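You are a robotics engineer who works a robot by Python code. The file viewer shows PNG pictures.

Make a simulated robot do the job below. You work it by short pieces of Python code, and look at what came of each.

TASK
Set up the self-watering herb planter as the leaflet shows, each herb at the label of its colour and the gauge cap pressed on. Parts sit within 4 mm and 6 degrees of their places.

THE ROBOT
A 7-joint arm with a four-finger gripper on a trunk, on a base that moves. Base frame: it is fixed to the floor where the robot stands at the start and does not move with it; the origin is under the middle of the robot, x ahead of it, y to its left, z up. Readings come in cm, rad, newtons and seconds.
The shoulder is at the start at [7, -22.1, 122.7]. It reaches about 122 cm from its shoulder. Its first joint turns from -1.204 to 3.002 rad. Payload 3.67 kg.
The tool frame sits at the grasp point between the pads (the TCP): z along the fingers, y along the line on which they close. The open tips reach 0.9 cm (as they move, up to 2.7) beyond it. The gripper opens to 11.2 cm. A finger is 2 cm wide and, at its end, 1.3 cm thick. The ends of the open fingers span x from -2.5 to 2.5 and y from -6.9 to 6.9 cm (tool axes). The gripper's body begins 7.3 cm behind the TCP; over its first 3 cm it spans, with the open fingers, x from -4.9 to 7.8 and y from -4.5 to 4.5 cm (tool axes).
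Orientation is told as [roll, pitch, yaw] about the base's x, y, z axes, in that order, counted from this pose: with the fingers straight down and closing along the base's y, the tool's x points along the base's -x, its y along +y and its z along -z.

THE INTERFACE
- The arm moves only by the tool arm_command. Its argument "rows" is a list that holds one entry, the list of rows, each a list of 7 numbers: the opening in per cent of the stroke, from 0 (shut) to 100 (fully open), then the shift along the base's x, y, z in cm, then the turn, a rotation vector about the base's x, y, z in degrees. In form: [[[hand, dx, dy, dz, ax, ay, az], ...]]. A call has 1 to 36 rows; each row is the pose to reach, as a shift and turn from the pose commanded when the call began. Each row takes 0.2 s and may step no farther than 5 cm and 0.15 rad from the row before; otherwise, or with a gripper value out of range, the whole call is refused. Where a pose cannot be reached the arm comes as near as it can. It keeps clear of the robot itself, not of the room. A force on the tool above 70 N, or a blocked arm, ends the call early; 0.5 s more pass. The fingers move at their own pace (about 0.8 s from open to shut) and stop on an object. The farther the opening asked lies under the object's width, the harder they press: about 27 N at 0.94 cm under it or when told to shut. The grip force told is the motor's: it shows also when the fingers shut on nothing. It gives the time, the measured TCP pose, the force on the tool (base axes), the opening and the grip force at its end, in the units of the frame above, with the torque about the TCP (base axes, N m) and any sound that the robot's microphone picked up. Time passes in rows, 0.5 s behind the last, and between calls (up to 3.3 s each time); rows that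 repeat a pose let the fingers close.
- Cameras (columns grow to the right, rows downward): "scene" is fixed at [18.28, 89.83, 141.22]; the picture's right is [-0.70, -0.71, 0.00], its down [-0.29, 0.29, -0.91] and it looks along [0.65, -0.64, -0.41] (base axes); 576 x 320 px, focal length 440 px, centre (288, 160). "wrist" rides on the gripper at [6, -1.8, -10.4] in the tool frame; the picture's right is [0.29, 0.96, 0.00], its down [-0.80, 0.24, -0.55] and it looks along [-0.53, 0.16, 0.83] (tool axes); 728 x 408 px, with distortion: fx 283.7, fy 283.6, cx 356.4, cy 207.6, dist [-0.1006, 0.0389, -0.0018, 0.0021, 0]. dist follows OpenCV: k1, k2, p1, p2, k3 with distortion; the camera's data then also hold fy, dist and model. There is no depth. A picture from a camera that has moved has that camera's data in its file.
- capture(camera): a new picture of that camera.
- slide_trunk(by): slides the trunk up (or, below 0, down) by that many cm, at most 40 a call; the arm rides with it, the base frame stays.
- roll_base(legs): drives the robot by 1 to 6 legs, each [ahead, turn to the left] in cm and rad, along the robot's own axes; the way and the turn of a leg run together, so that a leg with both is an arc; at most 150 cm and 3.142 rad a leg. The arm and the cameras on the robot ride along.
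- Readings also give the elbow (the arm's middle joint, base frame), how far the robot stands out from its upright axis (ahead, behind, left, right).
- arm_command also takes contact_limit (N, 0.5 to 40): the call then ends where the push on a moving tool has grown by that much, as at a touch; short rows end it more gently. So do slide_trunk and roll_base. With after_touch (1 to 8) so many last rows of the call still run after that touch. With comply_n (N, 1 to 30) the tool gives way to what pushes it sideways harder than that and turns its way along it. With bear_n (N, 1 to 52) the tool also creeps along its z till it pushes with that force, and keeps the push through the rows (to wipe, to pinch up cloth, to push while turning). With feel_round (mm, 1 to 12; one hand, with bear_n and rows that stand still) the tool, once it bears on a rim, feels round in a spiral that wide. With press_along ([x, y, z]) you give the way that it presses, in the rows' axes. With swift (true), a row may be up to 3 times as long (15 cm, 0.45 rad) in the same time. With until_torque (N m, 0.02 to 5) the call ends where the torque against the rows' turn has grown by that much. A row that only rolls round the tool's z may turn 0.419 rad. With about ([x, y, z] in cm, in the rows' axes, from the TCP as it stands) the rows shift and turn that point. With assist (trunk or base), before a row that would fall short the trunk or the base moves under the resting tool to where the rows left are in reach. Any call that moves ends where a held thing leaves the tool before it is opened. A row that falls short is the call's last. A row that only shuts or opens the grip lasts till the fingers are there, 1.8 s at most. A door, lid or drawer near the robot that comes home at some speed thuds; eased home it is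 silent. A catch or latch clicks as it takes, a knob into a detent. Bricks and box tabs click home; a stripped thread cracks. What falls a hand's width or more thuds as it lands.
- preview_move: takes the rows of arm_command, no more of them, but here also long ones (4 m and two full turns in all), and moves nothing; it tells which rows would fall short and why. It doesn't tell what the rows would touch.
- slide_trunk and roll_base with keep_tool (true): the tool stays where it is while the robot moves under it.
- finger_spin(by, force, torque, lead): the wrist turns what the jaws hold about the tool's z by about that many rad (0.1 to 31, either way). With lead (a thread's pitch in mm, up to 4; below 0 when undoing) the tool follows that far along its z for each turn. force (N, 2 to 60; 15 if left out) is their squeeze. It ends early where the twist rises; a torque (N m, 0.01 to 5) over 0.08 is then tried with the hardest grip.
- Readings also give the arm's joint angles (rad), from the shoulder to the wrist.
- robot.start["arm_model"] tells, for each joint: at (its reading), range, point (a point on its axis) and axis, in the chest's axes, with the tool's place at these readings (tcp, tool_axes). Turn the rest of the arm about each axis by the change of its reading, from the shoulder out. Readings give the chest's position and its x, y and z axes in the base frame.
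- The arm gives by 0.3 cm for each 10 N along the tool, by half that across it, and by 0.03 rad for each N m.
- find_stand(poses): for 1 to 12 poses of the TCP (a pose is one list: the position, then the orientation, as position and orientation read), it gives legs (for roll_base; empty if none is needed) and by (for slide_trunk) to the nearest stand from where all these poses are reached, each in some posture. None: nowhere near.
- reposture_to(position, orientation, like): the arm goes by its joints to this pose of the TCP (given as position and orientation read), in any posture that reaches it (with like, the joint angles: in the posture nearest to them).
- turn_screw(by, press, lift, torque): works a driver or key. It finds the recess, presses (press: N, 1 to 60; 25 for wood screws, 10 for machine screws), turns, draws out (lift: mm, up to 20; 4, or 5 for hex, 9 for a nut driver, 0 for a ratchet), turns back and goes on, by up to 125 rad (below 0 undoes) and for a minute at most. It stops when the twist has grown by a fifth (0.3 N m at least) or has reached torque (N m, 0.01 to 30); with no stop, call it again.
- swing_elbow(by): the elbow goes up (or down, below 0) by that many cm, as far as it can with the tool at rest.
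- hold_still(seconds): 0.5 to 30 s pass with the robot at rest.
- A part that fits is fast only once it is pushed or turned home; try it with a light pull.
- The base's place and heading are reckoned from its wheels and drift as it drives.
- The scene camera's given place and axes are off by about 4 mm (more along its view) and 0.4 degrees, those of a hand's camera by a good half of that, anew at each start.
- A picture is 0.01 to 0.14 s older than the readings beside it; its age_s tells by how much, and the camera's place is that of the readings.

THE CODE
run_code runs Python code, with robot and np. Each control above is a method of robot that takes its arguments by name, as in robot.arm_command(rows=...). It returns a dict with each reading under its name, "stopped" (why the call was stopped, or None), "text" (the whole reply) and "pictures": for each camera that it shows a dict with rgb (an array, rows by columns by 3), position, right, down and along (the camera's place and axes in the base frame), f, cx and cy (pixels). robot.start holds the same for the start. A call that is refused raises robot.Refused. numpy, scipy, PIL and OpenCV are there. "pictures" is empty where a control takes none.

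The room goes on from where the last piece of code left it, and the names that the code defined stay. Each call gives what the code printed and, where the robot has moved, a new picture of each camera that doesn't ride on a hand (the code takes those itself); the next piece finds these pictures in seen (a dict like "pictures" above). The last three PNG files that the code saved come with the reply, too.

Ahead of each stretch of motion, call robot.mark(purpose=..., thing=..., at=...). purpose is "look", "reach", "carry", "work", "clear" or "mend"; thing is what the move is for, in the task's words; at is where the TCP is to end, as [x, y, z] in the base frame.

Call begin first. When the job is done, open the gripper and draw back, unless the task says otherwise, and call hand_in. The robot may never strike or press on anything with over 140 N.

Request:
begin()

```text
The code runs in /workdir/runs/start0.
clock: 0.0
position: [61.45, -1.15, 119.68]
orientation: [-0.001, -0.001, -0.002]
ft_force: [0.3, 0.2, -0.2]
wrist_torque: [-0.03, 0.01, 0.01]
gripper_width: 11.22
gripper_force: 0.0
joint angles: [2.805, -0.028, 0.419, 1.969, -0.147, -0.857, 0.503]
elbow: [27.34, -19.12, 170.48]
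trunk travel left (down, up): [-67.5, 16.5]
robot x, y, heading: [-0.03, -0.02, 0.002]
stands out: [68.4, 28.0, 30.0, 30.0]
chest position: [0.1, -0.04, 122.58]
chest axes: [[1.0, 0.0, -0.0001], [0.0, 1.0, 0.0002], [0.0001, -0.0002, 1.0]]
at 0 s; pictures: scene
```

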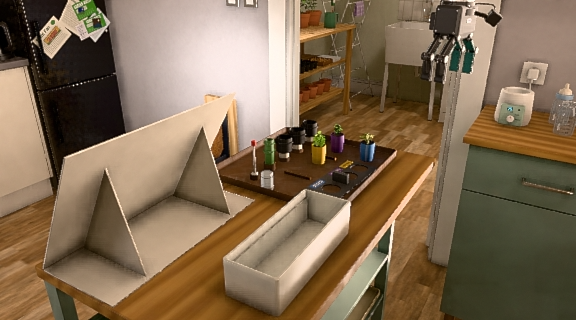

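```python
from PIL import Image
import cv2, json
print(robot.start.keys())
print(robot.start['arm_model'])
r=robot.capture(camera='wrist')
print(r['text'])
w=r['pictures']['wrist']
print({k:v for k,v in w.items() if k!='rgb'})
Image.fromarray(w['rgb']).resize((1456,816),Image.LANCZOS).save('w0.png')
s=robot.start['pictures']['scene']
print({k:v for k,v in s.items() if k!='rgb'})
Image.fromarray(s['rgb'][100:320,180:440]).resize((1300,1100),Image.LANCZOS).save('s0.png')
```

```text
dict_keys(['stopped', 'text', 'clock', 'position', 'orientation', 'ft_force', 'wrist_torque', 'gripper_width', 'gripper_force', 'joint angles', 'elbow', 'trunk travel left (down, up)', 'robot x, y, heading', 'stands out', 'chest position', 'chest axes', 'pictures', 'arm_model'])
{'at': [2.8044, -0.02845, 0.41923, 1.96856, -0.14713, -0.85748, 0.50248], 'range': [[-1.15192, 2.96706], [-0.40143, 2.56563], [-2.56563, 2.56563], [0.03491, 2.51327], [-2.86234, 2.86234], [-2.00713, 2.00713], [-3.00197, 3.00197]], 'point': [[6.98, -13.59, 0.01], [6.98, -22.13, 0.01], [12.14, -21.68, 14.73], [27.31, -19.15, 47.92], [39.83, -12.89, 40.61], [61.47, -1.01, 19.27], [61.48, -1.01, 13.77]], 'axis': [[0.0, -1.0, 0.0002], [0.9437, -0.0001, -0.3307], [0.3306, 0.0286, 0.9433], [-0.3927, 0.9131, 0.11], [0.6632, 0.3639, -0.654], [0.4818, -0.8763, 0.0009], [0.0008, -0.0006, -1.0]], 'slides': [False, False, False, False, False, False, False], 'tcp': [61.49, -1.02, -2.88], 'tool_axes': [[-1.0, -0.0002, -0.0008], [-0.0002, 1.0, -0.0006], [0.0008, -0.0006, -1.0]]}
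taken
{'position': array([ 55.41,  -2.85, 129.99]), 'right': array([-2.874e-01,  9.578e-01,  2.000e-04]), 'down': array([0.7971, 0.239 , 0.5546]), 'along': array([ 0.5311,  0.1595, -0.8322]), 'f': 283.7, 'cx': 356.4, 'cy': 207.6, 'fy': 283.6, 'dist': array([-0.1006,  0.0389, -0.0018,  0.0021,  0.    ]), 'model': 'radial', 'age_s': 0.02}
{'position': array([ 18.28,  89.83, 141.22]), 'right': array([-0.7035, -0.7107,  0.    ]), 'down': array([-0.2908,  0.2879, -0.9125]), 'along': array([ 0.6485, -0.6419, -0.4092]), 'f': 439.6, 'cx': 288.0, 'cy': 160.0, 'age_s': 0.09}
at 0 s; pictures: w0.png, s0.png
```

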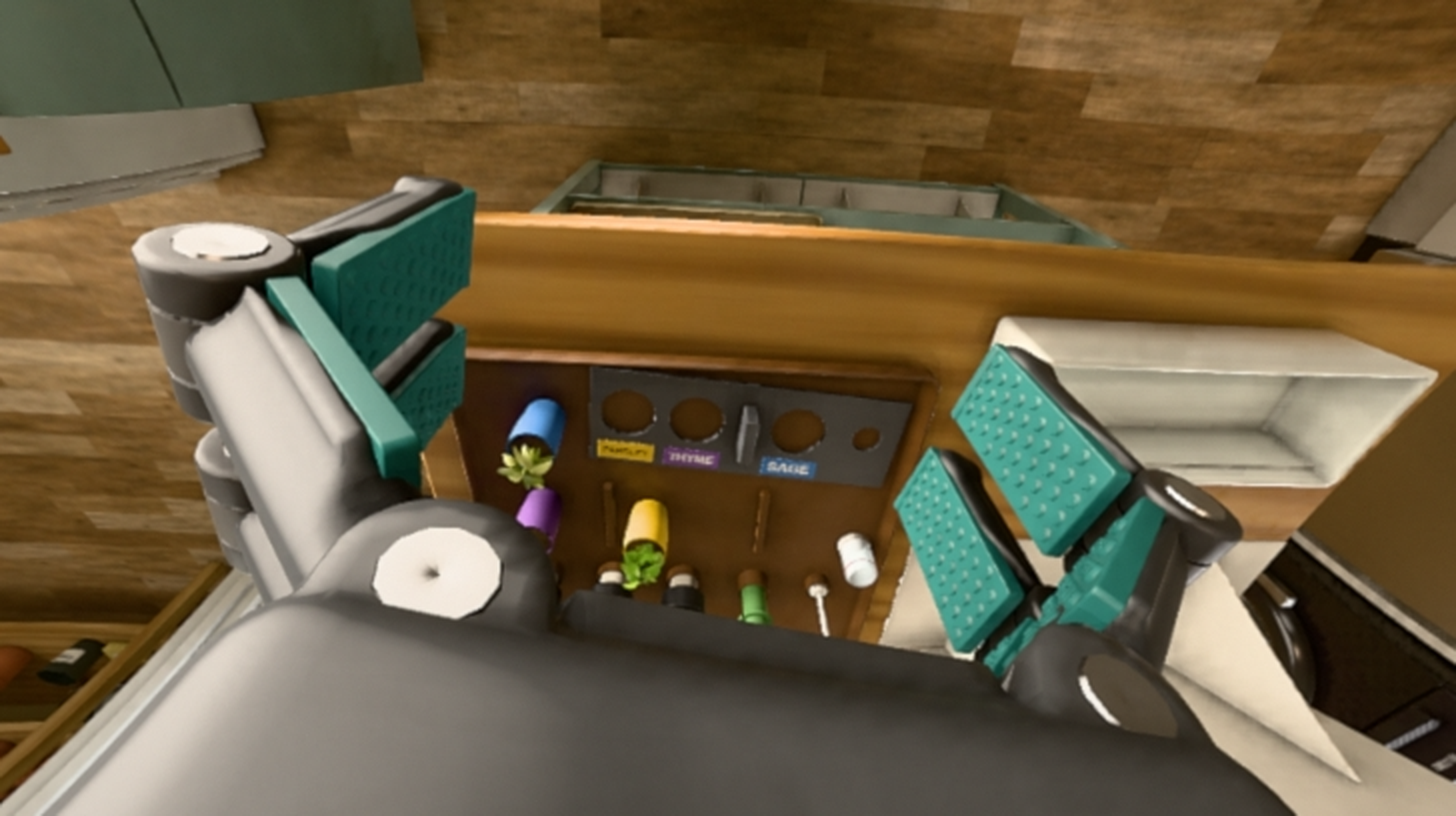

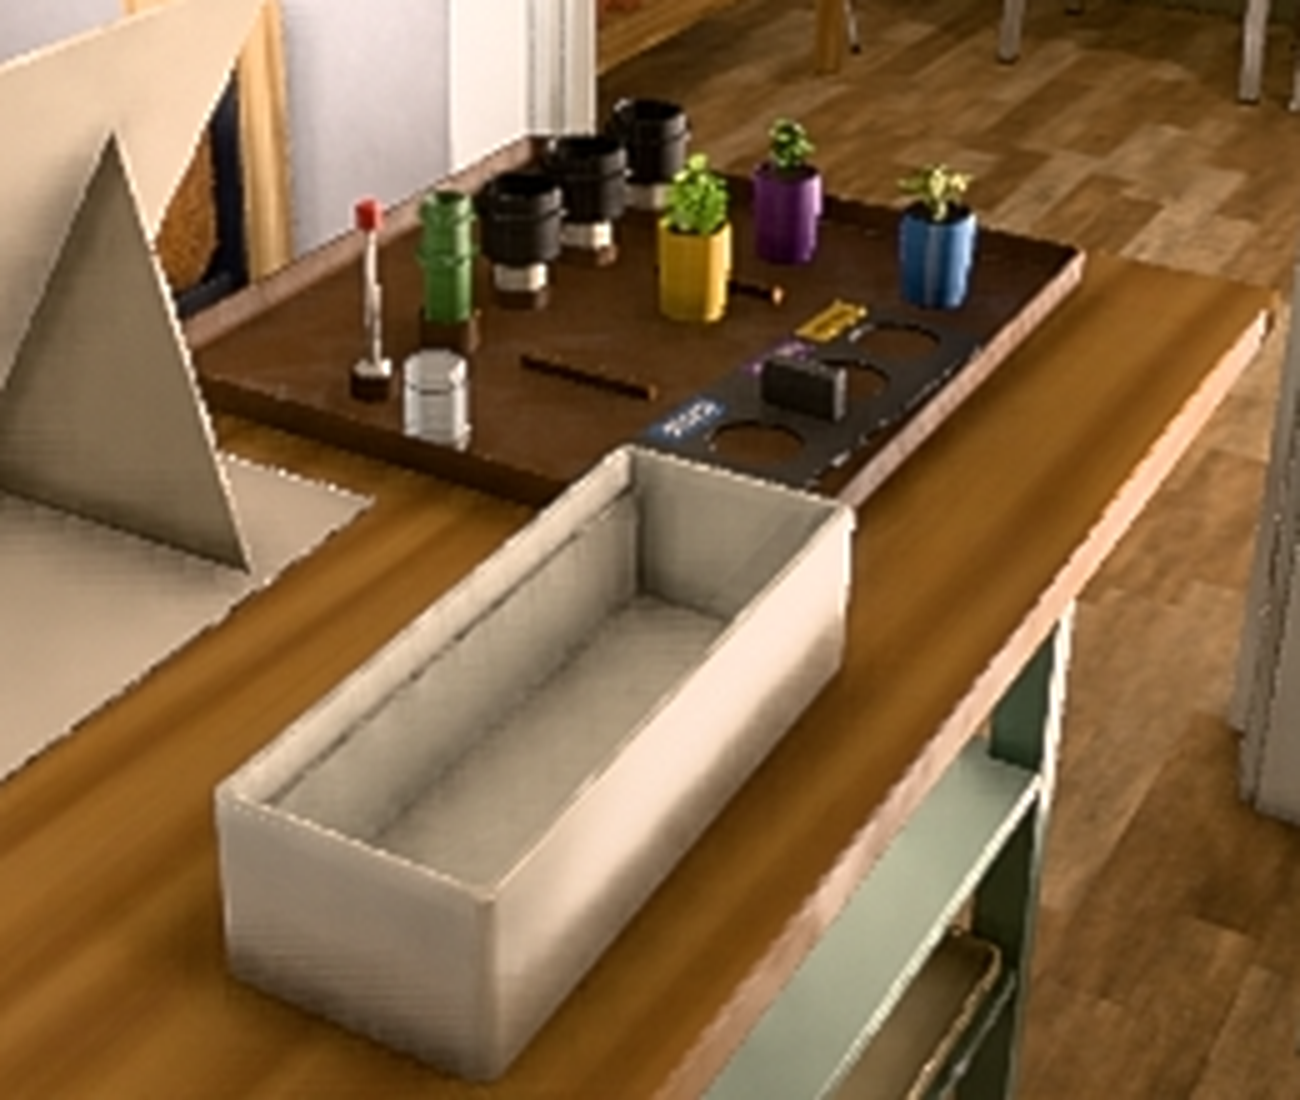

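```python
from scipy.spatial.transform import Rotation as Rot
def ray(c,u,v):
    if 'dist' in c:
        K=np.array([[c['f'],0,c['cx']],[0,c['fy'],c['cy']],[0,0,1.]])
        p=cv2.undistortPointsIter(np.array([[[u,v]]],float),K,np.array(c['dist'],float),None,None,(3,100,1e-9))[0,0]
    else: p=np.array([(u-c['cx'])/c['f'],(v-c['cy'])/c['f']])
    d=p[0]*np.array(c['right'])+p[1]*np.array(c['down'])+np.array(c['along'])
    return np.array(c['position'],float),d/np.linalg.norm(d)
def onz(c,u,v,z):
    o,d=ray(c,u,v); return o+d*(z-o[2])/d[2]
def proj(c,P):
    P=np.atleast_2d(P).astype(float)-c['position']
    X=np.stack([P@c['right'],P@c['down'],P@c['along']],1)
    x=X[:,0]/X[:,2];y=X[:,1]/X[:,2]
    if 'dist' in c:
        k1,k2,p1,p2,k3=c['dist'];r2=x*x+y*y;f=1+k1*r2+k2*r2*r2+k3*r2**3
        x,y=x*f+2*p1*x*y+p2*(r2+2*x*x),y*f+p1*(r2+2*y*y)+2*p2*x*y
    return np.stack([c['f']*x+c['cx'],c.get('fy',c['f'])*y+c['cy']],1)
def tri(*obs):
    A=np.zeros((3,3));b=np.zeros(3);R=[]
    for c,u,v in obs:
        o,d=ray(c,u,v);M=np.eye(3)-np.outer(d,d);A+=M;b+=M@o;R.append((o,M))
    p=np.linalg.solve(A,b)
    return np.round(p,2),[round(float(np.linalg.norm(M@(p-o))),2) for o,M in R]
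def crop(c,x0,y0,x1,y1,k,name,grid=True,pts=None,gain=1.0):
    im=c['rgb'][y0:y1,x0:x1]
    if gain!=1: im=(255*(im/255.)**(1/gain)).astype(np.uint8)
    im=cv2.resize(im,None,fx=k,fy=k,interpolation=cv2.INTER_CUBIC).copy()
    if grid:
        st=10 if k>=6 else (20 if k>=3 else 50)
        for x in range((x0//st+1)*st,x1,st):
            X=int((x-x0+.5)*k);cv2.line(im,(X,0),(X,8),(255,255,0),1);cv2.putText(im,str(x),(X-12,20),0,.38,(255,255,0),1)
        for y in range((y0//st+1)*st,y1,st):
            Y=int((y-y0+.5)*k);cv2.line(im,(0,Y),(8,Y),(255,255,0),1);cv2.putText(im,str(y),(10,Y+4),0,.38,(255,255,0),1)
    if pts is not None:
        for u,v in pts:
            if np.isfinite(u) and abs(u)<5000 and abs(v)<5000: cv2.circle(im,(int(round((u-x0+.5)*k-.5)),int(round((v-y0+.5)*k-.5))),1,(255,0,255),-1)
    Image.fromarray(im).save(name)
s0=s;w0=w
S=lambda X,Y:(s0,180+X/5-.5,100+Y/5-.5)
W=lambda X,Y:(w0,X/2-.5,Y/2-.5)
print('box near -y',tri(S(853,510),W(1003,318)))
print('box near +y',tri(S(492,897),W(1437,373)))
print('box far +y',tri(S(216,793),W(1328,487)))
print('sage hole',tri(S(757,440),W(798,432)))
print('parsley hole',tri(S(893,340),W(629,412)))
print('blue top',tri(S(938,215),W(530,450)))
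print('yellow top',tri(S(696,228),W(645,545)))
print('cap top',tri(S(436,365),W(861,572)))
print('strut foot',tri((s0,146,275),W(1359,781)))
for p in [(45,267),(62,160),(235,93),(115,305),(255,200),(146,275),(230,214),(36,265),(434,160)]:
    print(p,onz(s0,*p,85))
```

```text
box near -y (array([66.16, 21.98, 93.91]), [1.5, 1.5])
box near +y (array([58.67, 52.15, 96.11]), [0.07, 0.07])
box far +y (array([69.16, 55.  , 96.04]), [0.1, 0.1])
sage hole (array([80.89, 12.55, 89.24]), [0.0, 0.0])
parsley hole (array([83.3 , -2.13, 89.12]), [0.1, 0.1])
blue top (array([85.86, -9.18, 93.95]), [0.04, 0.04])
yellow top (array([94.2,  2.2, 93.8]), [0.25, 0.25])
cap top (array([92.8 , 23.45, 92.89]), [0.2, 0.2])
strut foot (array([ 82.79,  64.57, 101.51]), [9.78, 9.78])
(45, 267) [104.35881503  73.89235847  85.        ]
(62, 160) [157.0675572   51.83801899  85.        ]
(235, 93) [180.12677732 -35.06527683  85.        ]
(115, 305) [83.94031653 68.67387797 85.        ]
(255, 200) [95.35793107 25.60097421 85.        ]
(146, 275) [87.66840371 60.58691625 85.        ]
(230, 214) [94.37702319 34.52932583 85.        ]
(36, 265) [106.33833847  74.97377215  85.        ]
(434, 160) [ 75.27673497 -30.78989481  85.        ]
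at 0 s; pictures: none, as the robot has not moved
```

```python
print('box bottom',onz(*S(492,1078),88),onz(*S(230,972),88),onz(*W(1003,318),88))
for p in [(853,510),(492,897),(216,793),(630,450)]: print(onz(*S(*p),96.05))
for p in [(45,267),(115,305),(255,200),(146,275),(230,214),(36,265),(434,160)]:
    print(p,onz(s0,*p,88.2))
print(tri((s0,230,214),W(975,655)))
print(tri((s0,146,275),W(1359,781)), tri((s0,108,170),W(1359,781)), tri((s0,203,128),W(1359,781)))
crop(s0,20,80,280,320,5,'a.png')
crop(w0,400,220,728,408,4,'b.png')
```

```text
box bottom [59.19230746 51.68869425 88.        ] [69.39337872 54.73197594 88.        ] [66.25381996 24.99600911 88.        ]
[65.8504545  24.61895202 96.05      ]
[58.63027749 52.11742257 96.05      ]
[68.99833639 55.03416055 96.05      ]
[75.98463745 27.33481661 96.05      ]
(45, 267) [99.4592738 74.799517  88.2      ]
(115, 305) [80.20298084 69.87806848 88.2       ]
(255, 200) [90.97071337 29.25684191 88.2       ]
(146, 275) [83.7188681  62.25141053 88.2       ]
(230, 214) [90.04563802 37.6769985  88.2       ]
(36, 265) [101.32612426  75.81937744  88.2       ]
(434, 160) [ 72.0325238  -23.92430137  88.2       ]
(array([93.83, 37.53, 92.35]), [5.59, 5.59])
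(array([ 82.79,  64.57, 101.51]), [9.78, 9.78]) (array([ 88.6 ,  63.85, 109.  ]), [0.27, 0.27]) (array([ 81.24,  48.69, 114.18]), [0.23, 0.23])
at 0 s; pictures: a.png, b.png
```

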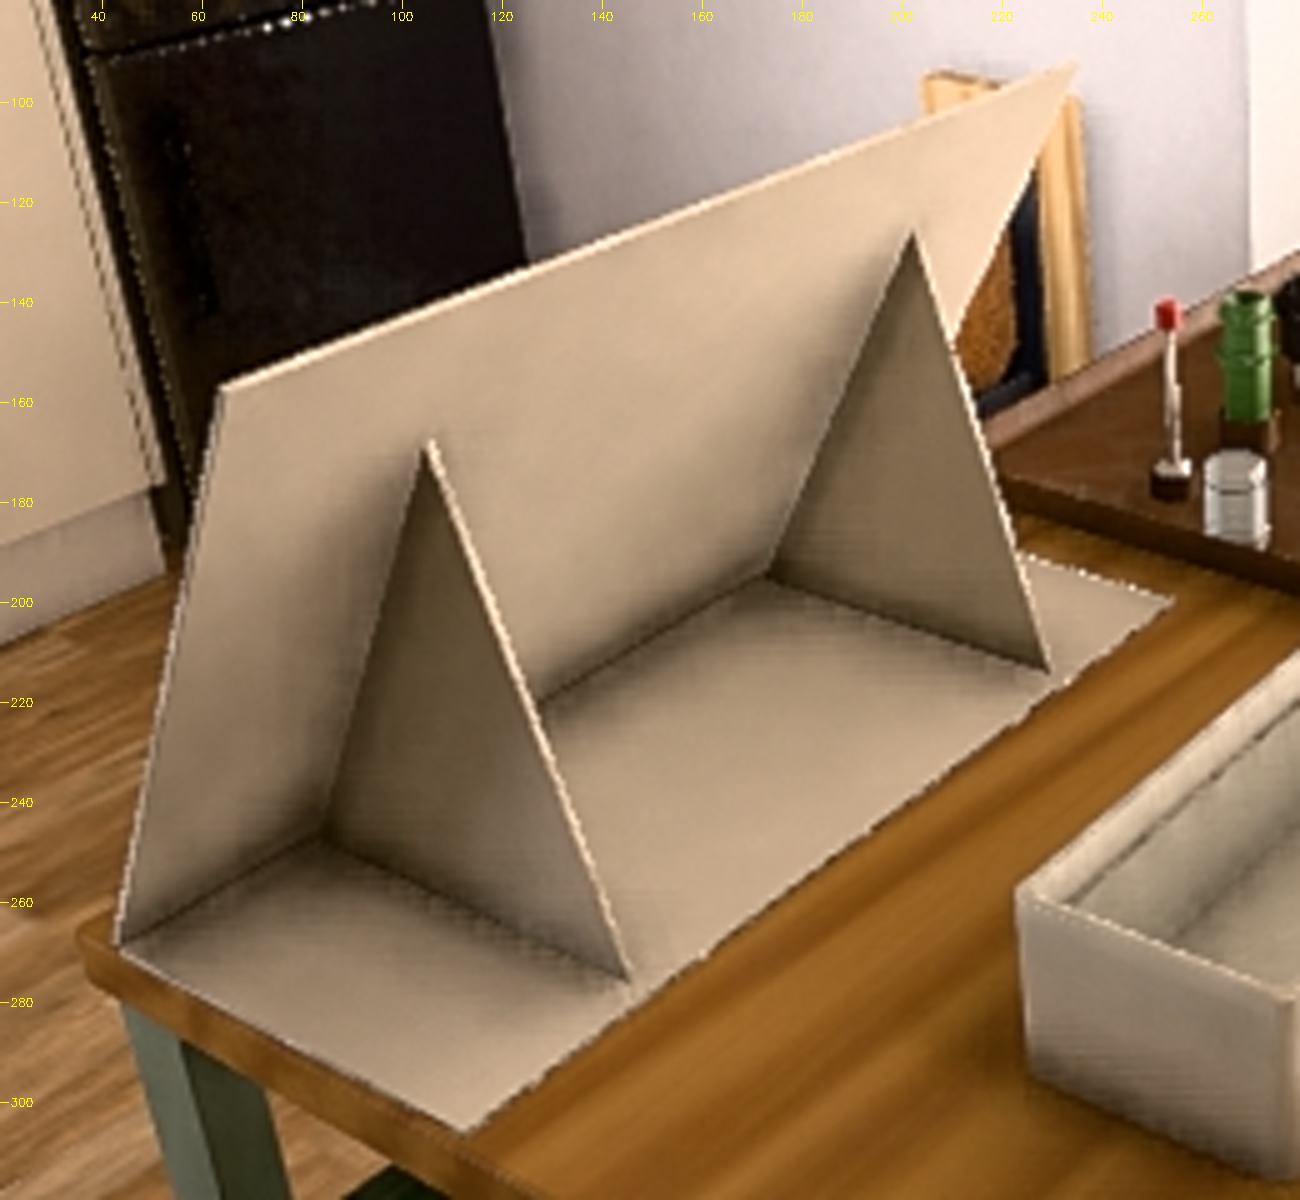

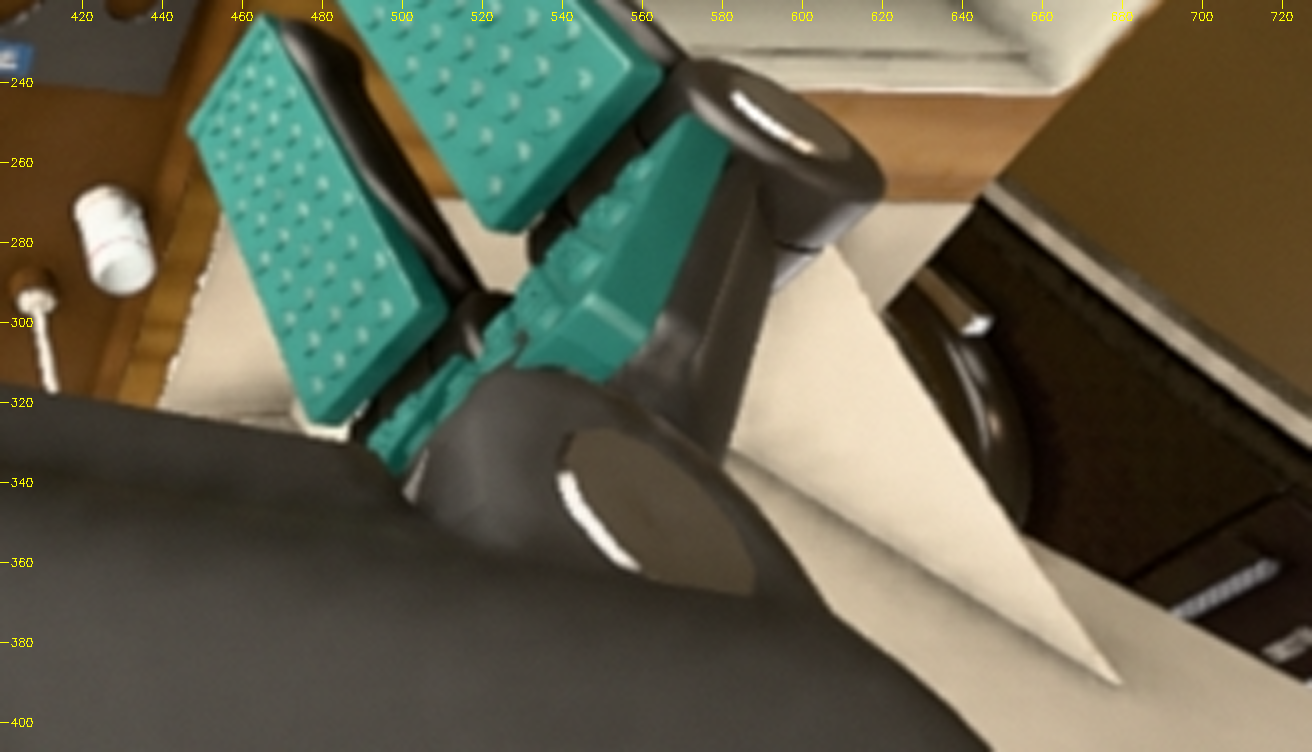

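```python
nT=np.array([0.9665,0.2567,0]);tT=np.array([-0.2567,0.9665,0])
def NT(p): p=np.array(p,float);return np.round([p@nT,p@tT,p[2]],1)
def XY(n,t,z): return n*nT+t*tT+np.array([0,0,z])
print('cabinet',onz(s0,441,322,5),onz(s0,463,138,90),onz(s0,576,168,90),onz(w0,210,40,5),onz(w0,130,75,0),onz(s0,430,262,0))
print('left thing',onz(w0,683,120,0),onz(w0,728,55,0),onz(w0,648,265,10))
print('table legs',NT(onz(w0,298,81,5)),NT(onz(w0,498,93,5)))
print('edge',NT(onz(w0,240,106,88)),NT(onz(w0,700,133,88)))
# top corners of leaflet
for (u,v),t in [((63.5,158),46.7),((235,93),4.7)]:
    o,d=ray(s0,u,v);k=(t-o@tT)/(d@tT);print('top',NT(o+k*d))
R0=np.diag([-1.,1,-1])
def Rof(o): return Rot.from_euler('xyz',o).as_matrix()@R0
def ori(R): return Rot.from_matrix(R@R0.T).as_euler('xyz')
poses=[list(XY(116,22,120))+[0,0,-2.88],list(XY(103,-32,94))+[0,0,.26],list(XY(75,33,99))+[0,0,.26],list(XY(80,-12,92))+[0,0,.26]]
print(robot.find_stand(poses=poses)['text'])
```

```text
cabinet [ 72.45698163 -53.27655028   5.        ] [ 72.24237938 -42.50269098  90.        ] [ 40.21072777 -42.76146023  90.        ] [ 75.86648138 -57.12569867   5.        ] [100.01951426 -94.01190017   0.        ] [ 98.74186824 -93.17951096   0.        ]
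left thing [ 45.58297383 157.26820455   0.        ] [ 21.64934457 147.73174836   0.        ] [121.38478699 209.33798686  10.        ]
table legs [ 73.7 -40.6   5. ] [75.3 44.3  5. ]
edge [ 63.4 -33.8  88. ] [65.  37.8 88. ]
top [101.1  46.7 114.1]
top [100.1   4.7 114.4]
legs: [[0.0, 0.541], [43.73, 0.0], [0.0, -0.541]]
by: 10.0
at 0 s; pictures: scene
```

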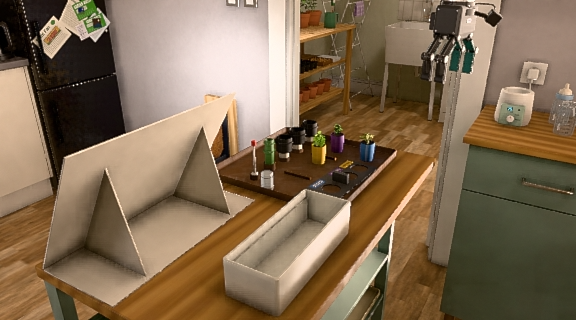

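```python
from scipy.optimize import least_squares
AM=robot.start['arm_model']
qa=np.array(AM['at']);PT=np.array(AM['point']);AX=np.array(AM['axis']);AX/=np.linalg.norm(AX,axis=1)[:,None];RG=np.array(AM['range'])
def fk(q):
    R=np.eye(3);t=np.zeros(3);pts=[]
    for i in range(7):
        pts.append(R@PT[i]+t)
        Ri=Rot.from_rotvec(AX[i]*(q[i]-qa[i])).as_matrix();ti=PT[i]-Ri@PT[i]
        t=R@ti+t;R=R@Ri
    return R@np.array(AM['tcp'])+t,R@np.array(AM['tool_axes']).T,np.array(pts)
def Rz(a): return Rot.from_rotvec([0,0,a]).as_matrix()
def ik(p,R,base,q0,zc=122.58):
    B=Rz(base[2]);pc=B.T@(np.array(p)-[base[0],base[1],zc]);Rc=B.T@R
    def f(q):
        a,b,_=fk(q);return np.r_[a-pc,30*Rot.from_matrix(b@Rc.T).as_rotvec(),0.05*(q-q0)]
    r=least_squares(f,np.clip(q0,RG[:,0]+.03,RG[:,1]-.03),bounds=(RG[:,0]+.02,RG[:,1]-.02))
    return r.x,np.linalg.norm(r.fun[:6]),(B@fk(r.x)[2].T).T+[base[0],base[1],zc]
Rw0=Rof(robot.start['orientation']);p0=np.array(robot.start['position'])
camT=Rw0.T@(w0['position']-p0);camR=Rw0.T@np.stack([w0['right'],w0['down'],w0['along']],1)
print(camT,camR)
def vcam(p,R):
    c={k:w0[k] for k in('f','fy','cx','cy','dist')};M=R@camR
    c.update(position=np.array(p)+R@camT,right=M[:,0],down=M[:,1],along=M[:,2]);return c
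mask=np.ones((408,728),np.uint8)
cv2.fillPoly(mask,[np.array([(0,408),(0,400),(130,300),(95,270),(64,115),(145,110),(205,86),(238,92),(234,200),(212,245),(260,255),(285,295),(490,332),(446,250),(474,205),(498,170),(570,235),(622,255),(590,345),(660,408)])],0)
gu,gv=np.meshgrid(np.linspace(0,1,15),np.linspace(0,1,11))
LF=np.array([XY(115.3-15*b,4.7+42*a,88.5+25.7*b) for a,b in zip(gu.ravel(),gv.ravel())])
res=[]
for n in (112,116,120,124):
 for t in (14,18,22,26,30):
  for z in (116,120,124,128):
   for tilt in (0,10,20,30):
    for yaw in (150,165,180,195,210):
     R=Rot.from_rotvec(tT*np.radians(tilt)).as_matrix()@Rof([0,0,np.radians(yaw)])
     p=XY(n,t,z);c=vcam(p,R);uv=proj(c,LF)
     ok=(uv[:,0]>=0)&(uv[:,0]<727)&(uv[:,1]>=0)&(uv[:,1]<407)
     vis=np.zeros(len(uv),bool);vis[ok]=mask[uv[ok,1].astype(int),uv[ok,0].astype(int)]>0
     g=uv.reshape(11,15,2)
     sv=np.median(np.linalg.norm(np.diff(g,axis=0),axis=2))/3;su=np.median(np.linalg.norm(np.diff(g,axis=1),axis=2))/3
     wr=p-22.15*R[:,2]
     res.append((vis.mean(),sv,su,n,t,z,tilt,yaw,*NT(wr)))
res=np.array(res)
np.set_printoptions(precision=2,suppress=True,linewidth=170)
for lim in (117,121,125,130,140):
    rr=res[res[:,8]<lim];sc=rr[:,0]**2*np.sqrt(rr[:,1]*rr[:,2]);print(lim);print(rr[np.argsort(-sc)[:4]])
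```

```text
[  6.02627491  -1.72239177 -10.3143142 ] [[ 0.28931468 -0.79717461 -0.52994747]
 [ 0.95722232  0.2400398   0.16139453]
 [-0.00144654 -0.55404342  0.83256939]]
117
[[  0.88   7.56   9.39 112.    30.   120.     0.   165.   112.    30.   142.2 ]
 [  0.93   6.74   8.42 116.    30.   124.     0.   150.   116.    30.   146.2 ]
 [  0.93   6.59   8.48 112.    30.   124.     0.   165.   112.    30.   146.2 ]
 [  0.98   5.83   7.72 112.    30.   128.     0.   165.   112.    30.   150.2 ]]
121
[[  0.93   7.16   8.27 116.    30.   124.    10.   165.   119.8   30.   145.8 ]
 [  0.88   7.56   9.39 112.    30.   120.     0.   165.   112.    30.   142.2 ]
 [  0.93   6.74   8.42 116.    30.   124.     0.   150.   116.    30.   146.2 ]
 [  0.93   6.59   8.48 112.    30.   124.     0.   165.   112.    30.   146.2 ]]
125
[[  0.93   7.16   8.27 116.    30.   124.    10.   165.   119.8   30.   145.8 ]
 [  0.88   7.56   9.39 112.    30.   120.     0.   165.   112.    30.   142.2 ]
 [  0.93   6.74   8.42 116.    30.   124.     0.   150.   116.    30.   146.2 ]
 [  0.88   7.84   8.85 120.    30.   120.    10.   150.   123.8   30.   141.8 ]]
130
[[  0.93   7.16   8.27 116.    30.   124.    10.   165.   119.8   30.   145.8 ]
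 [  0.88   7.56   9.39 112.    30.   120.     0.   165.   112.    30.   142.2 ]
 [  0.93   6.74   8.42 116.    30.   124.     0.   150.   116.    30.   146.2 ]
 [  0.88   7.84   8.85 120.    30.   120.    10.   150.   123.8   30.   141.8 ]]
140
[[  0.93   7.16   8.27 116.    30.   124.    10.   165.   119.8   30.   145.8 ]
 [  0.96   6.99   7.43 124.    30.   124.    20.   165.   131.6   30.   144.8 ]
 [  0.88   7.56   9.39 112.    30.   120.     0.   165.   112.    30.   142.2 ]
 [  0.92   7.55   7.94 124.    30.   120.    20.   165.   131.6   30.   140.8 ]]
at 0 s; pictures: none, as the robot has not moved
```

```python
th,L=0.6,24.
base=[L/th*np.sin(th),L/th*(1-np.cos(th)),th];print(base,NT([base[0],base[1],0]))
q=qa.copy()
for n,t,z,yaw in [(114,30,123,165),(81,-12,93,195),(75,21,98,195),(103,-32,95,105),(75,33,98,105),(75,10,98,105),(84,-33,93,105)]:
    q,e,pts=ik(XY(n,t,z),Rof([0,0,np.radians(yaw)]),base,q);print(n,t,z,yaw,q,round(e,2),NT(pts[3]))
robot.mark(purpose='look',thing='leaflet',at=[74.0,40.7,119.7])
r=robot.roll_base(legs=[[L,th]]);print(r['text'])
w1=robot.capture(camera='wrist')['pictures']['wrist']
crop(w1,0,0,728,408,2,'a.png')
```

```text
[np.float64(22.585698935801414), np.float64(6.986575403612867), 0.6] [23.6  1.   0. ]
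114 30 123 165 [ 2.18  0.05  0.65  0.92 -0.56 -1.41 -1.81] 0.0 [ 79.6  -3.4 149.9]
81 -12 93 195 [ 2.52  0.78  0.17  2.37 -1.49 -0.72 -1.71] 0.0 [ 73.1 -43.2 150.9]
75 21 98 195 [ 2.31  0.21  0.73  2.16 -1.12 -0.72 -1.38] 0.0 [ 78. -12. 155.]
103 -32 95 105 [ 2.57  0.8  -0.12  1.82 -0.9  -0.74 -1.09] 0.0 [ 71.4 -45.3 150.9]
75 33 98 105 [ 2.45 -0.22  0.58  1.93 -0.42 -0.55 -0.29] 0.0 [ 65.7   6.5 159.3]
75 10 98 105 [ 2.58 -0.01  0.33  2.33 -0.56 -0.32 -0.41] 0.0 [ 66.1  -5.9 164.7]
84 -33 93 105 [ 2.72  0.6  -0.48  2.26 -0.92 -0.34 -1.04] 0.0 [ 66.9 -39.7 159.6]
clock: 2.3
position: [74.28, 40.31, 119.62]
orientation: [0.0, 0.001, 0.589]
ft_force: [0.5, 0.2, -0.1]
wrist_torque: [-0.07, -0.01, 0.0]
gripper_width: 11.22
gripper_force: 0.0
joint angles: [2.805, -0.028, 0.419, 1.969, -0.147, -0.857, 0.503]
elbow: [56.15, 5.96, 170.6]
trunk travel left (down, up): [-67.5, 16.5]
robot x, y, heading: [22.87, 7.03, 0.59]
stands out: [68.4, 28.0, 30.0, 30.0]
chest position: [22.8, 6.84, 122.65]
chest axes: [[0.831, 0.5563, -0.0007], [-0.5563, 0.831, -0.0002], [0.0005, 0.0006, 1.0]]
at 2 s; pictures: scene, a.png
```

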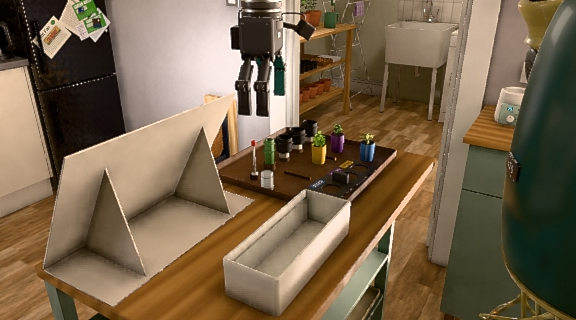

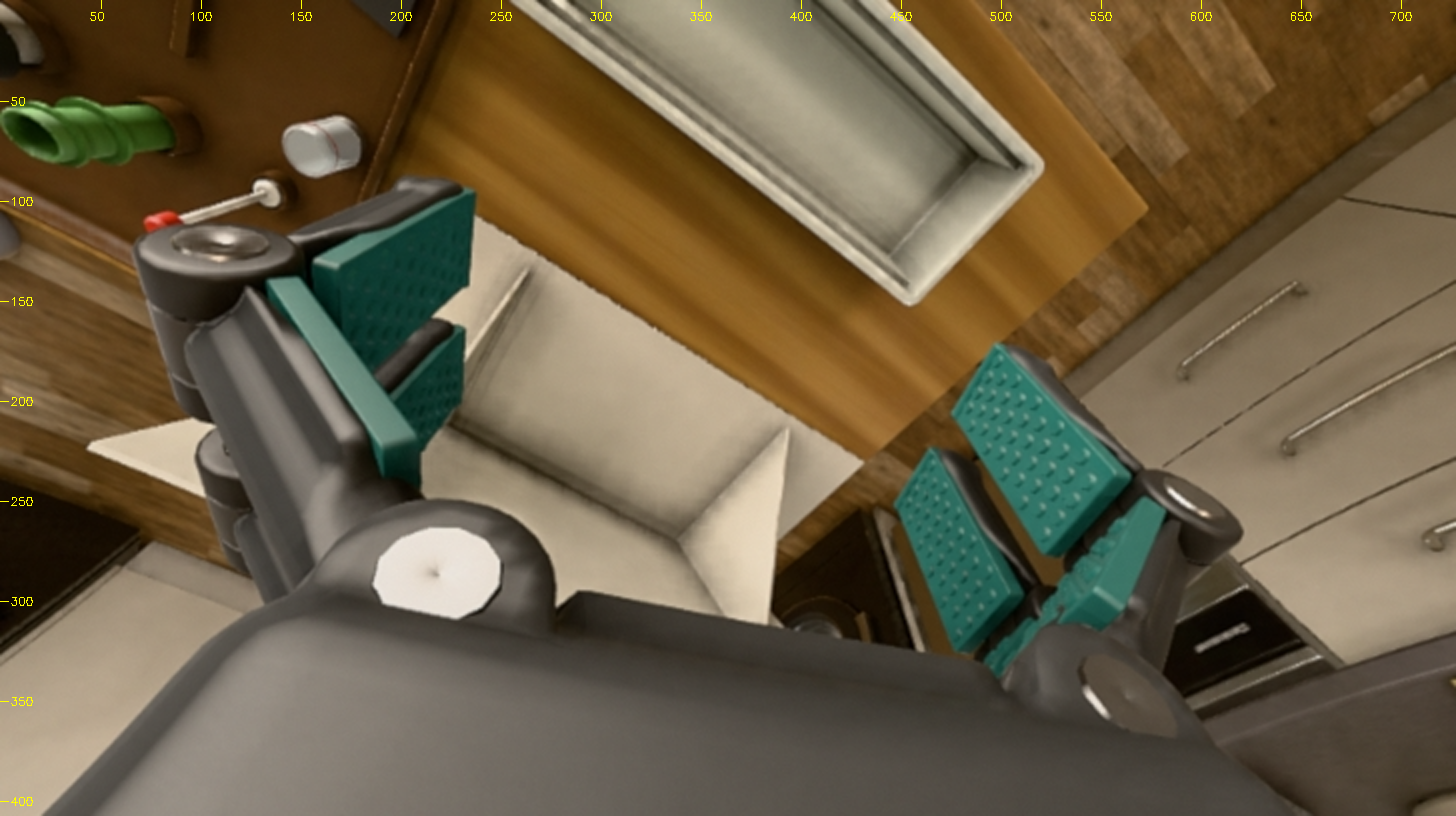

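```python
from scipy.spatial.transform import Slerp
base=[22.8,6.84,0.59]
st={'p':np.array(r['position'],float),'R':Rof(r['orientation']),'h':100.,'last':r}
def Y(deg): return Rof([0,0,np.radians(deg)])
def plan(wps,v=4.0,w=0.135,rad=3.0,ease=True,hold=0):
    # wps: list of (p,R,hand); rounded corners, eased ends
    P=[st['p']]+[np.array(a[0],float) for a in wps];Rs=[st['R']];H=[st['h']]
    for a in wps:
        Rs.append(Rs[-1] if len(a)<2 or a[1] is None else a[1]);H.append(H[-1] if len(a)<3 or a[2] is None else a[2])
    T=[0]
    for i in range(1,len(P)):
        vv=wps[i-1][3] if len(wps[i-1])>3 else v
        T.append(T[-1]+max(np.linalg.norm(P[i]-P[i-1])/vv,Rot.from_matrix(Rs[i]@Rs[i-1].T).magnitude()/w,1e-3))
    T=np.array(T);P=np.array(P);sl=Slerp(T,Rot.from_matrix(Rs))
    win=2.0 if ease else 1e-3
    N=int(np.ceil(T[-1]+win*0.75));ts=np.linspace(-win/2,T[-1]+win/2,N+1)[1:]
    sc=(T[-1]+win)/N
    rows=[];off=np.linspace(-win/2,win/2,9)
    for t in ts:
        tt=np.clip(t+off,0,T[-1])
        p=np.array([np.interp(tt,T,P[:,k]).mean() for k in range(3)]);R=sl(tt).mean().as_matrix();h=np.interp(tt,T,H).mean()
        rows.append([float(np.clip(h,0,100)),*(p-st['p']),*np.degrees(Rot.from_matrix(R@st['R'].T).as_rotvec())])
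    rows+= [rows[-1]]*hold
    return [[round(float(x),4) for x in rw] for rw in rows],P[-1],Rs[-1],H[-1]
def brief(r):
    print('t',r['clock'],'pos',r['position'],'ori',r['orientation'],'F',r['ft_force'],'T',r['wrist_torque'],'w',r['gripper_width'],r['gripper_force'],'stop',r['stopped'])
    for l in r['text'].split('\n'):
        if not l.split(':')[0] in('clock','position','orientation','ft_force','wrist_torque','gripper_width','gripper_force','elbow','robot x, y, heading','stands out','chest axes','chest position','trunk travel left (down, up)'): print('  ',l)
def go(wps,v=4.0,w=0.135,ease=True,hold=0,**kw):
    rows,p,R,h=plan(wps,v,w,ease=ease,hold=hold)
    r=robot.arm_command(rows=[rows],**kw);st['last']=r;st['h']=h
    if r['stopped'] or 'bear_n' in kw or 'comply_n' in kw: st['p']=np.array(r['position'],float);st['R']=Rof(r['orientation'])
    else: st['p']=p;st['R']=R
    print(len(rows),'rows; want',np.round(p,2));brief(r);return r
def pv(wps,**k):
    rows=plan(wps,**k)[0];print(len(rows),robot.preview_move(rows=[rows])['text'])
def snap():
    c=robot.capture(camera='wrist')['pictures']['wrist'];c['tp']=np.array(st['last']['position']);c['tR']=Rof(st['last']['orientation']);return c
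print(NT(st['p']))
wp=[(XY(96,24,123.5),Y(90)),(XY(114,30,123),Y(165))]
pv(wp)
```

```text
[ 82.1  19.9 119.6]
19 every row is in reach
at 2 s; pictures: scene
```

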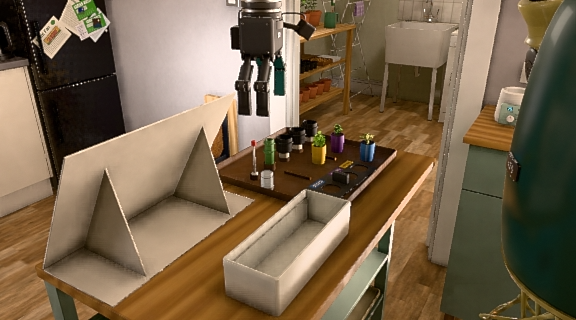

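```python
robot.mark(purpose='look',thing='leaflet',at=list(np.round(XY(114,30,123),1)))
r=go(wp)
w2=snap()
Image.fromarray(w2['rgb'][::-1,::-1]).resize((1820,1020),Image.LANCZOS).save('a.png')
```

```text
19 rows; want [102.48  58.26 123.  ]
t 6.6 pos [102.4, 58.08, 123.08] ori [-0.002, -0.006, 2.879] F [-0.5, 1.1, 0.4] T [-0.01, -0.01, -0.03] w 11.22 0.0 stop None
   joint angles: [2.117, 0.103, 0.834, 0.911, -0.731, -1.466, -1.742]
   joints allow a turn about the tool's z of: [5.236, -1.396]
at 7 s; pictures: scene, a.png
```

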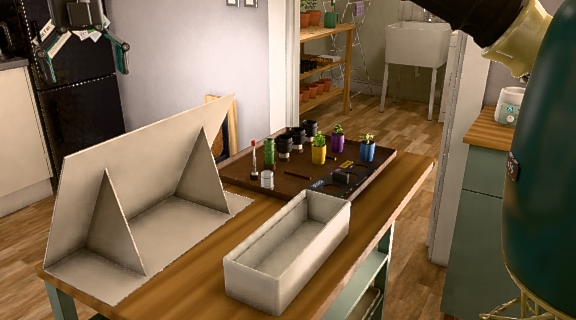

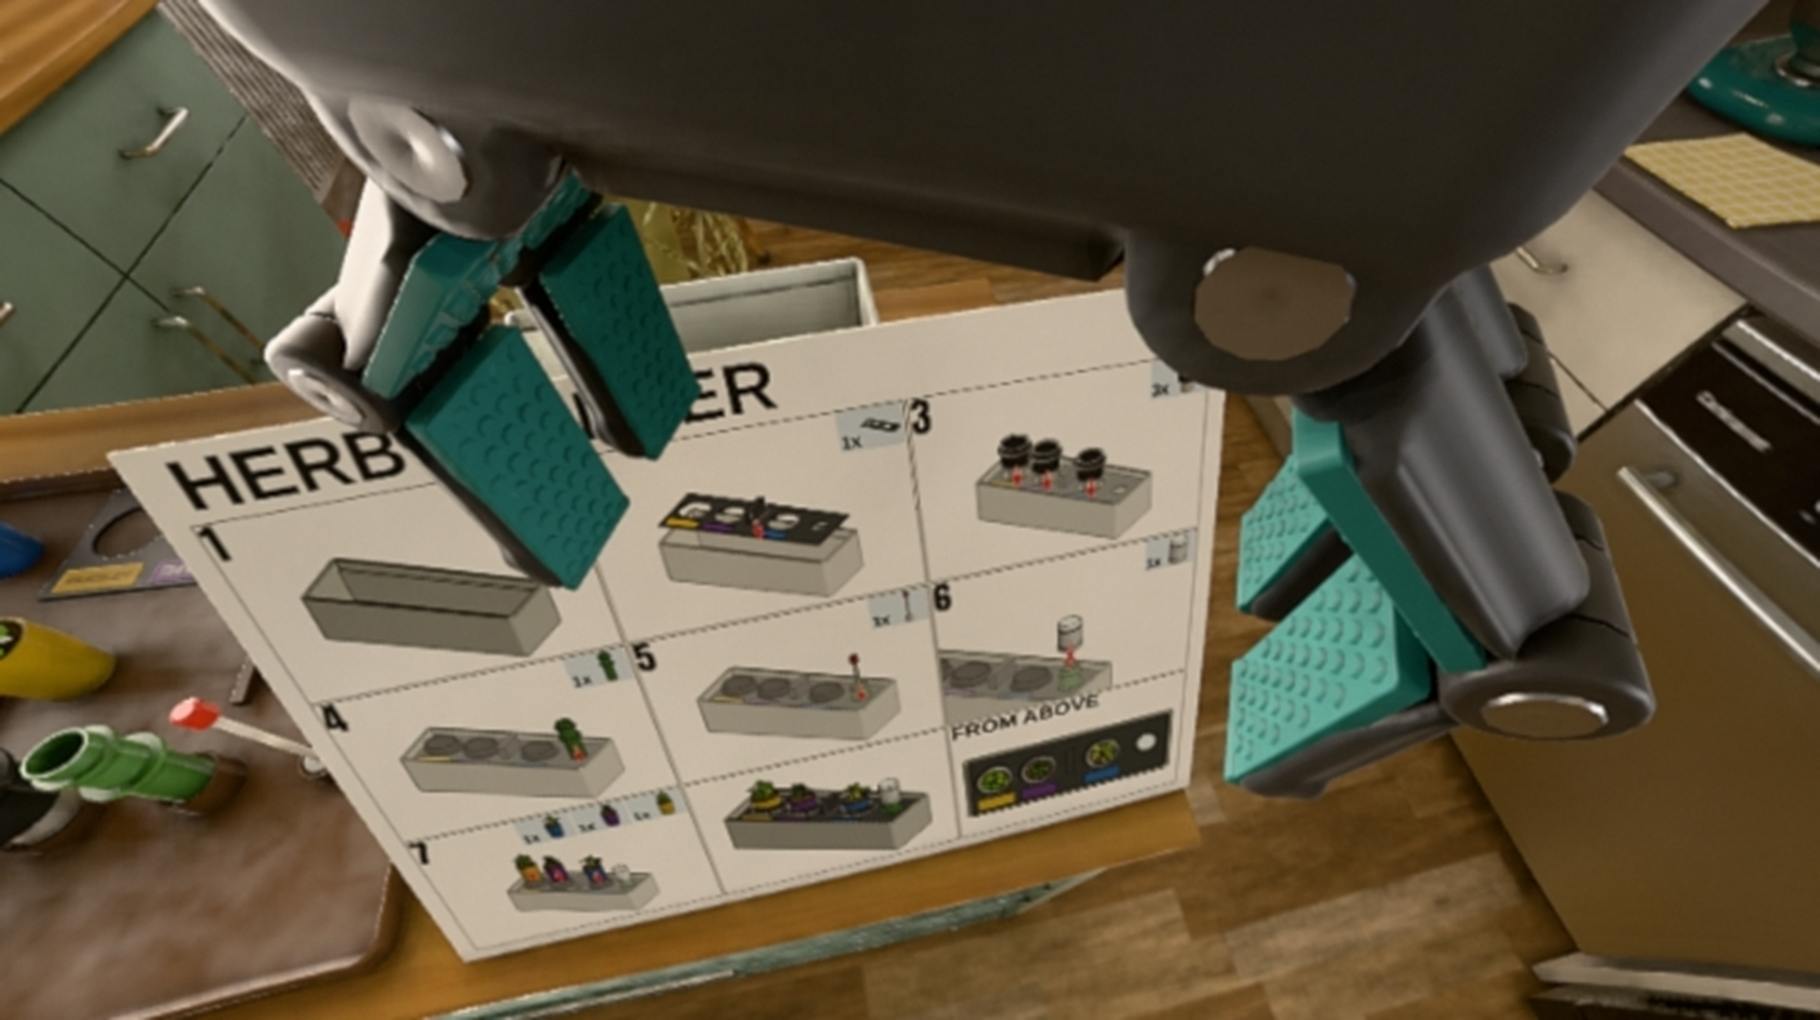

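```python
def avgsnap(n=4):
    cs=[snap() for _ in range(n)];c=cs[0];c['rgb']=np.mean([k['rgb'].astype(float) for k in cs],0).round().astype(np.uint8);return c
w2=avgsnap(6)
def F(X,Y_): return 727-(X/2.5-.3),407-(Y_/2.5-.3)
def und(c,pts):
    K=np.array([[c['f'],0,c['cx']],[0,c['fy'],c['cy']],[0,0,1.]]);return cv2.undistortPoints(np.array(pts,float).reshape(-1,1,2),K,np.array(c['dist'],float)).reshape(-1,2)
src=und(w2,[F(108,453),F(1232,275),F(1190,785),F(466,962)])
Hm=cv2.getPerspectiveTransform(np.float32([[0,0],[1680,0],[1680,1188],[0,1188]]),np.float32(src))
gx,gy=np.meshgrid(np.arange(1680.),np.arange(1188.));q_=np.stack([gx,gy,np.ones_like(gx)],-1)@Hm.T;q_/=q_[...,2:]
P=w2['position']+q_.reshape(-1,3)@np.stack([w2['right'],w2['down'],w2['along']])
uv=proj(w2,P).reshape(1188,1680,2).astype(np.float32)
Image.fromarray(cv2.remap(w2['rgb'],uv[...,0],uv[...,1],cv2.INTER_LANCZOS4)).save('a.png')
crop(w2,560,30,728,230,6,'b.png')
```

```text
at 7 s; pictures: a.png, b.png
```

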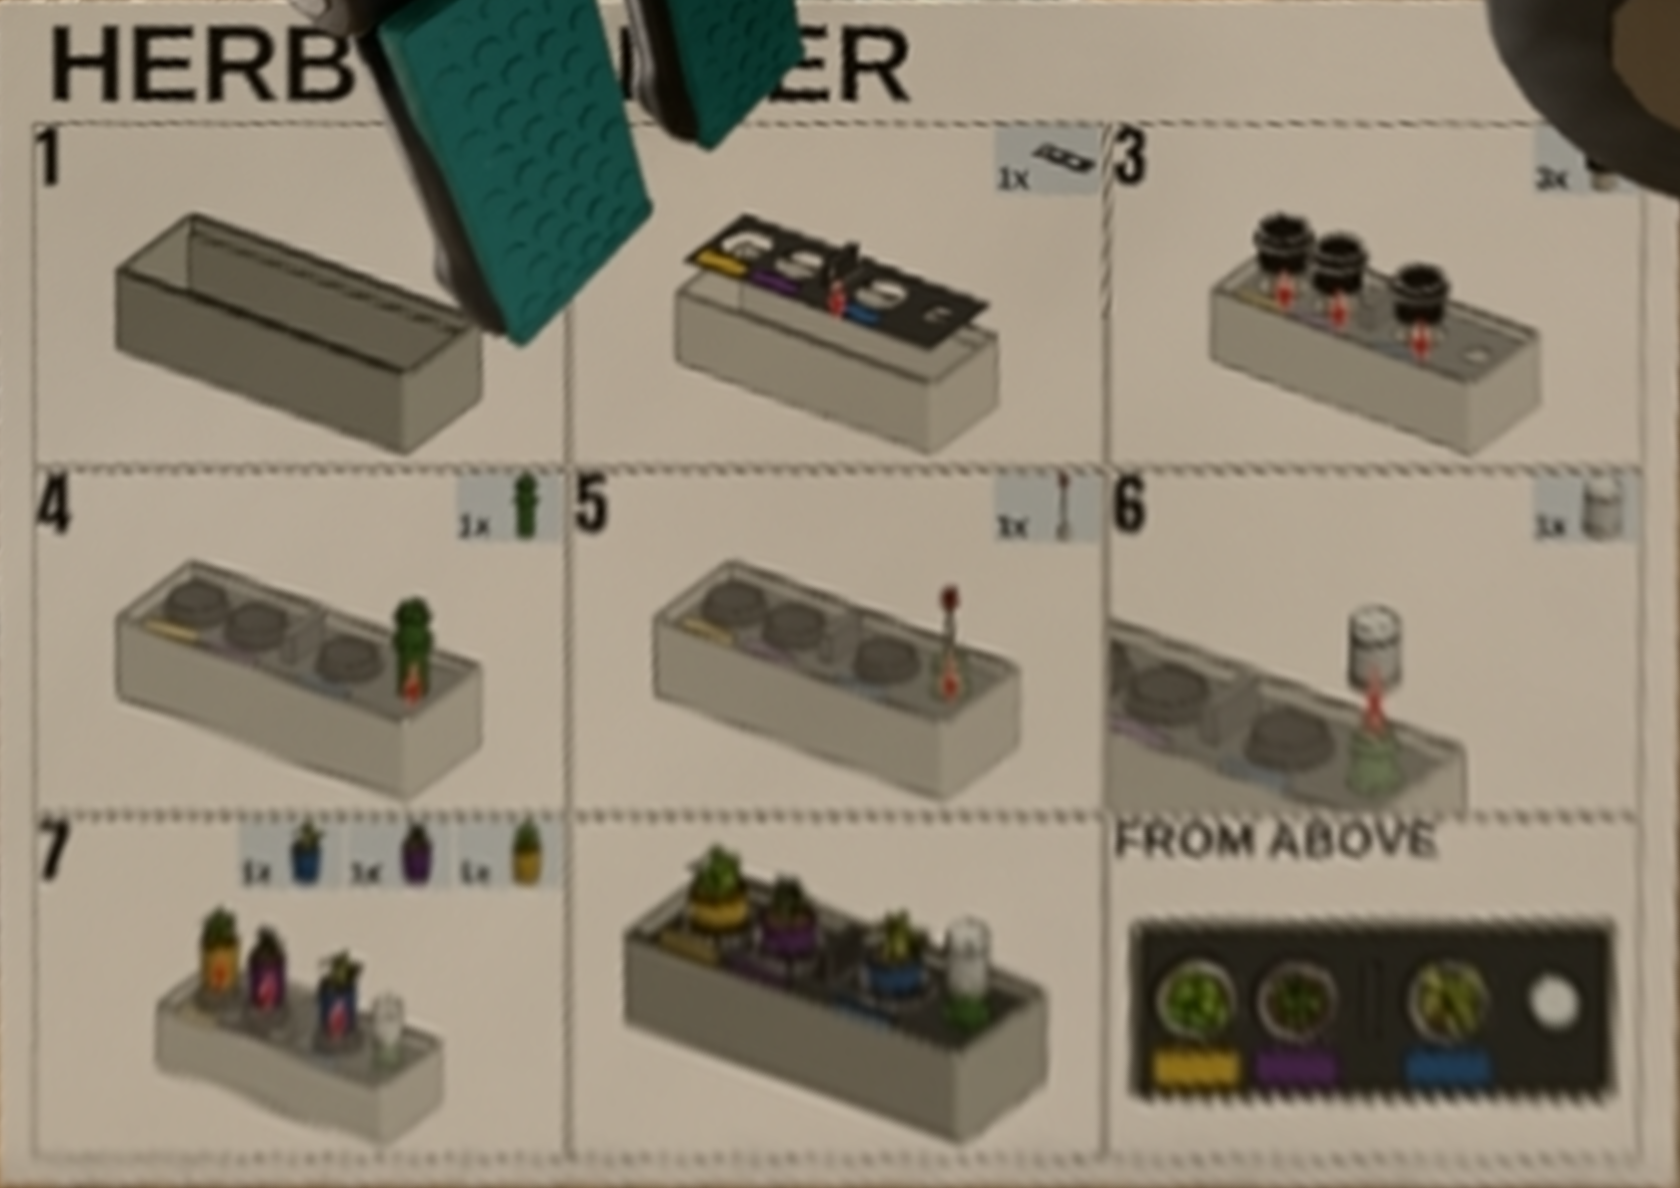

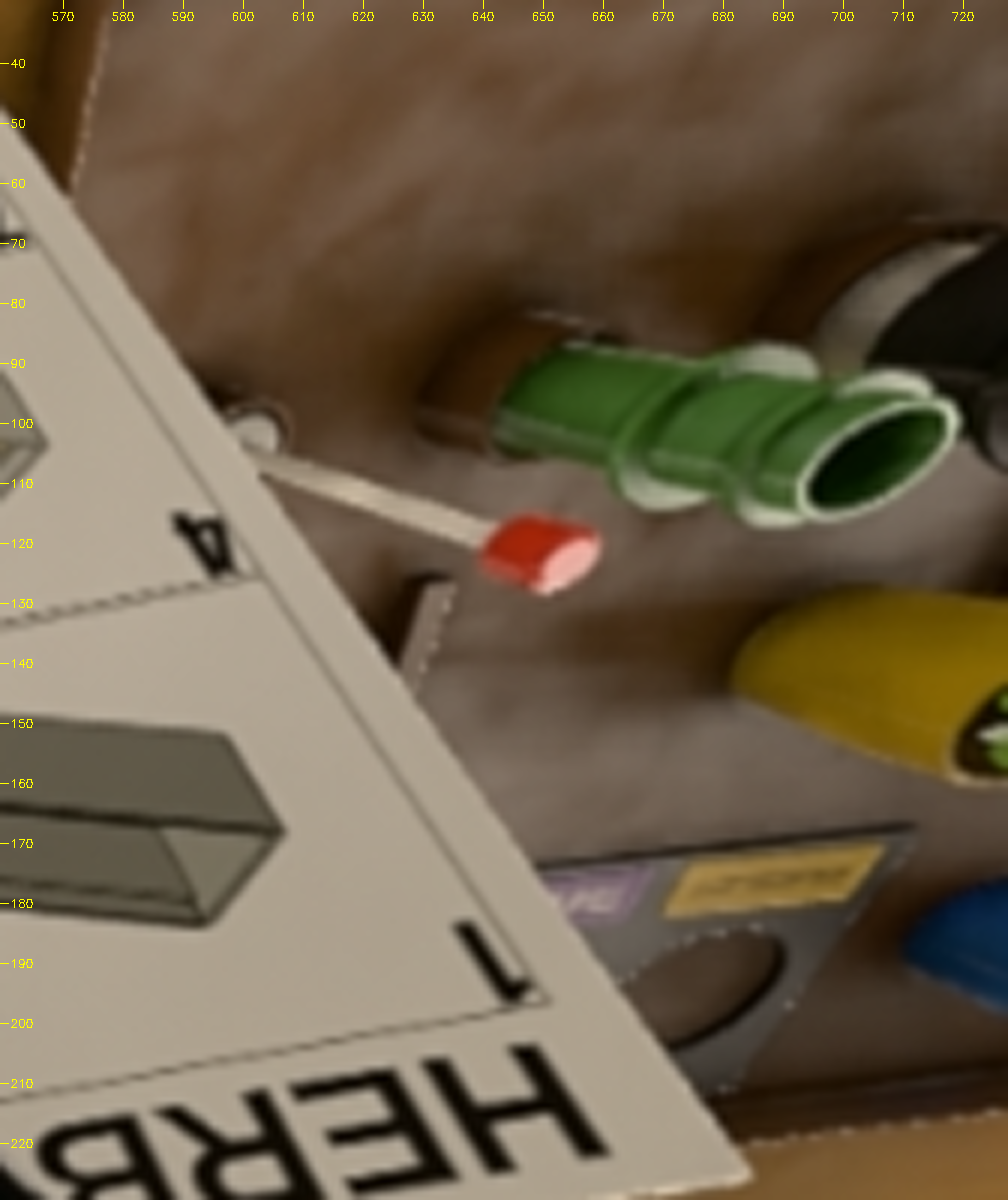

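```python
robot.mark(purpose='reach',thing='deck of the planter',at=[82.0,8.0,92.0])
r=go([(XY(107,2,121.5),Y(183)),(XY(102,-11,115),Y(192))])
w3=avgsnap(4)
crop(w3,0,0,728,408,2,'a.png')
```

```text
13 rows; want [101.41  15.55 115.  ]
t 9.7 pos [101.34, 15.4, 115.24] ori [0.0, 0.001, -2.931] F [-0.2, -0.1, -1.0] T [0.02, 0.0, -0.02] w 11.22 0.1 stop None
   joint angles: [2.485, 0.894, 0.634, 1.84, -1.094, -1.314, -2.136]
   joints allow a turn about the tool's z of: [6.283, -0.873]
at 10 s; pictures: scene, a.png
```

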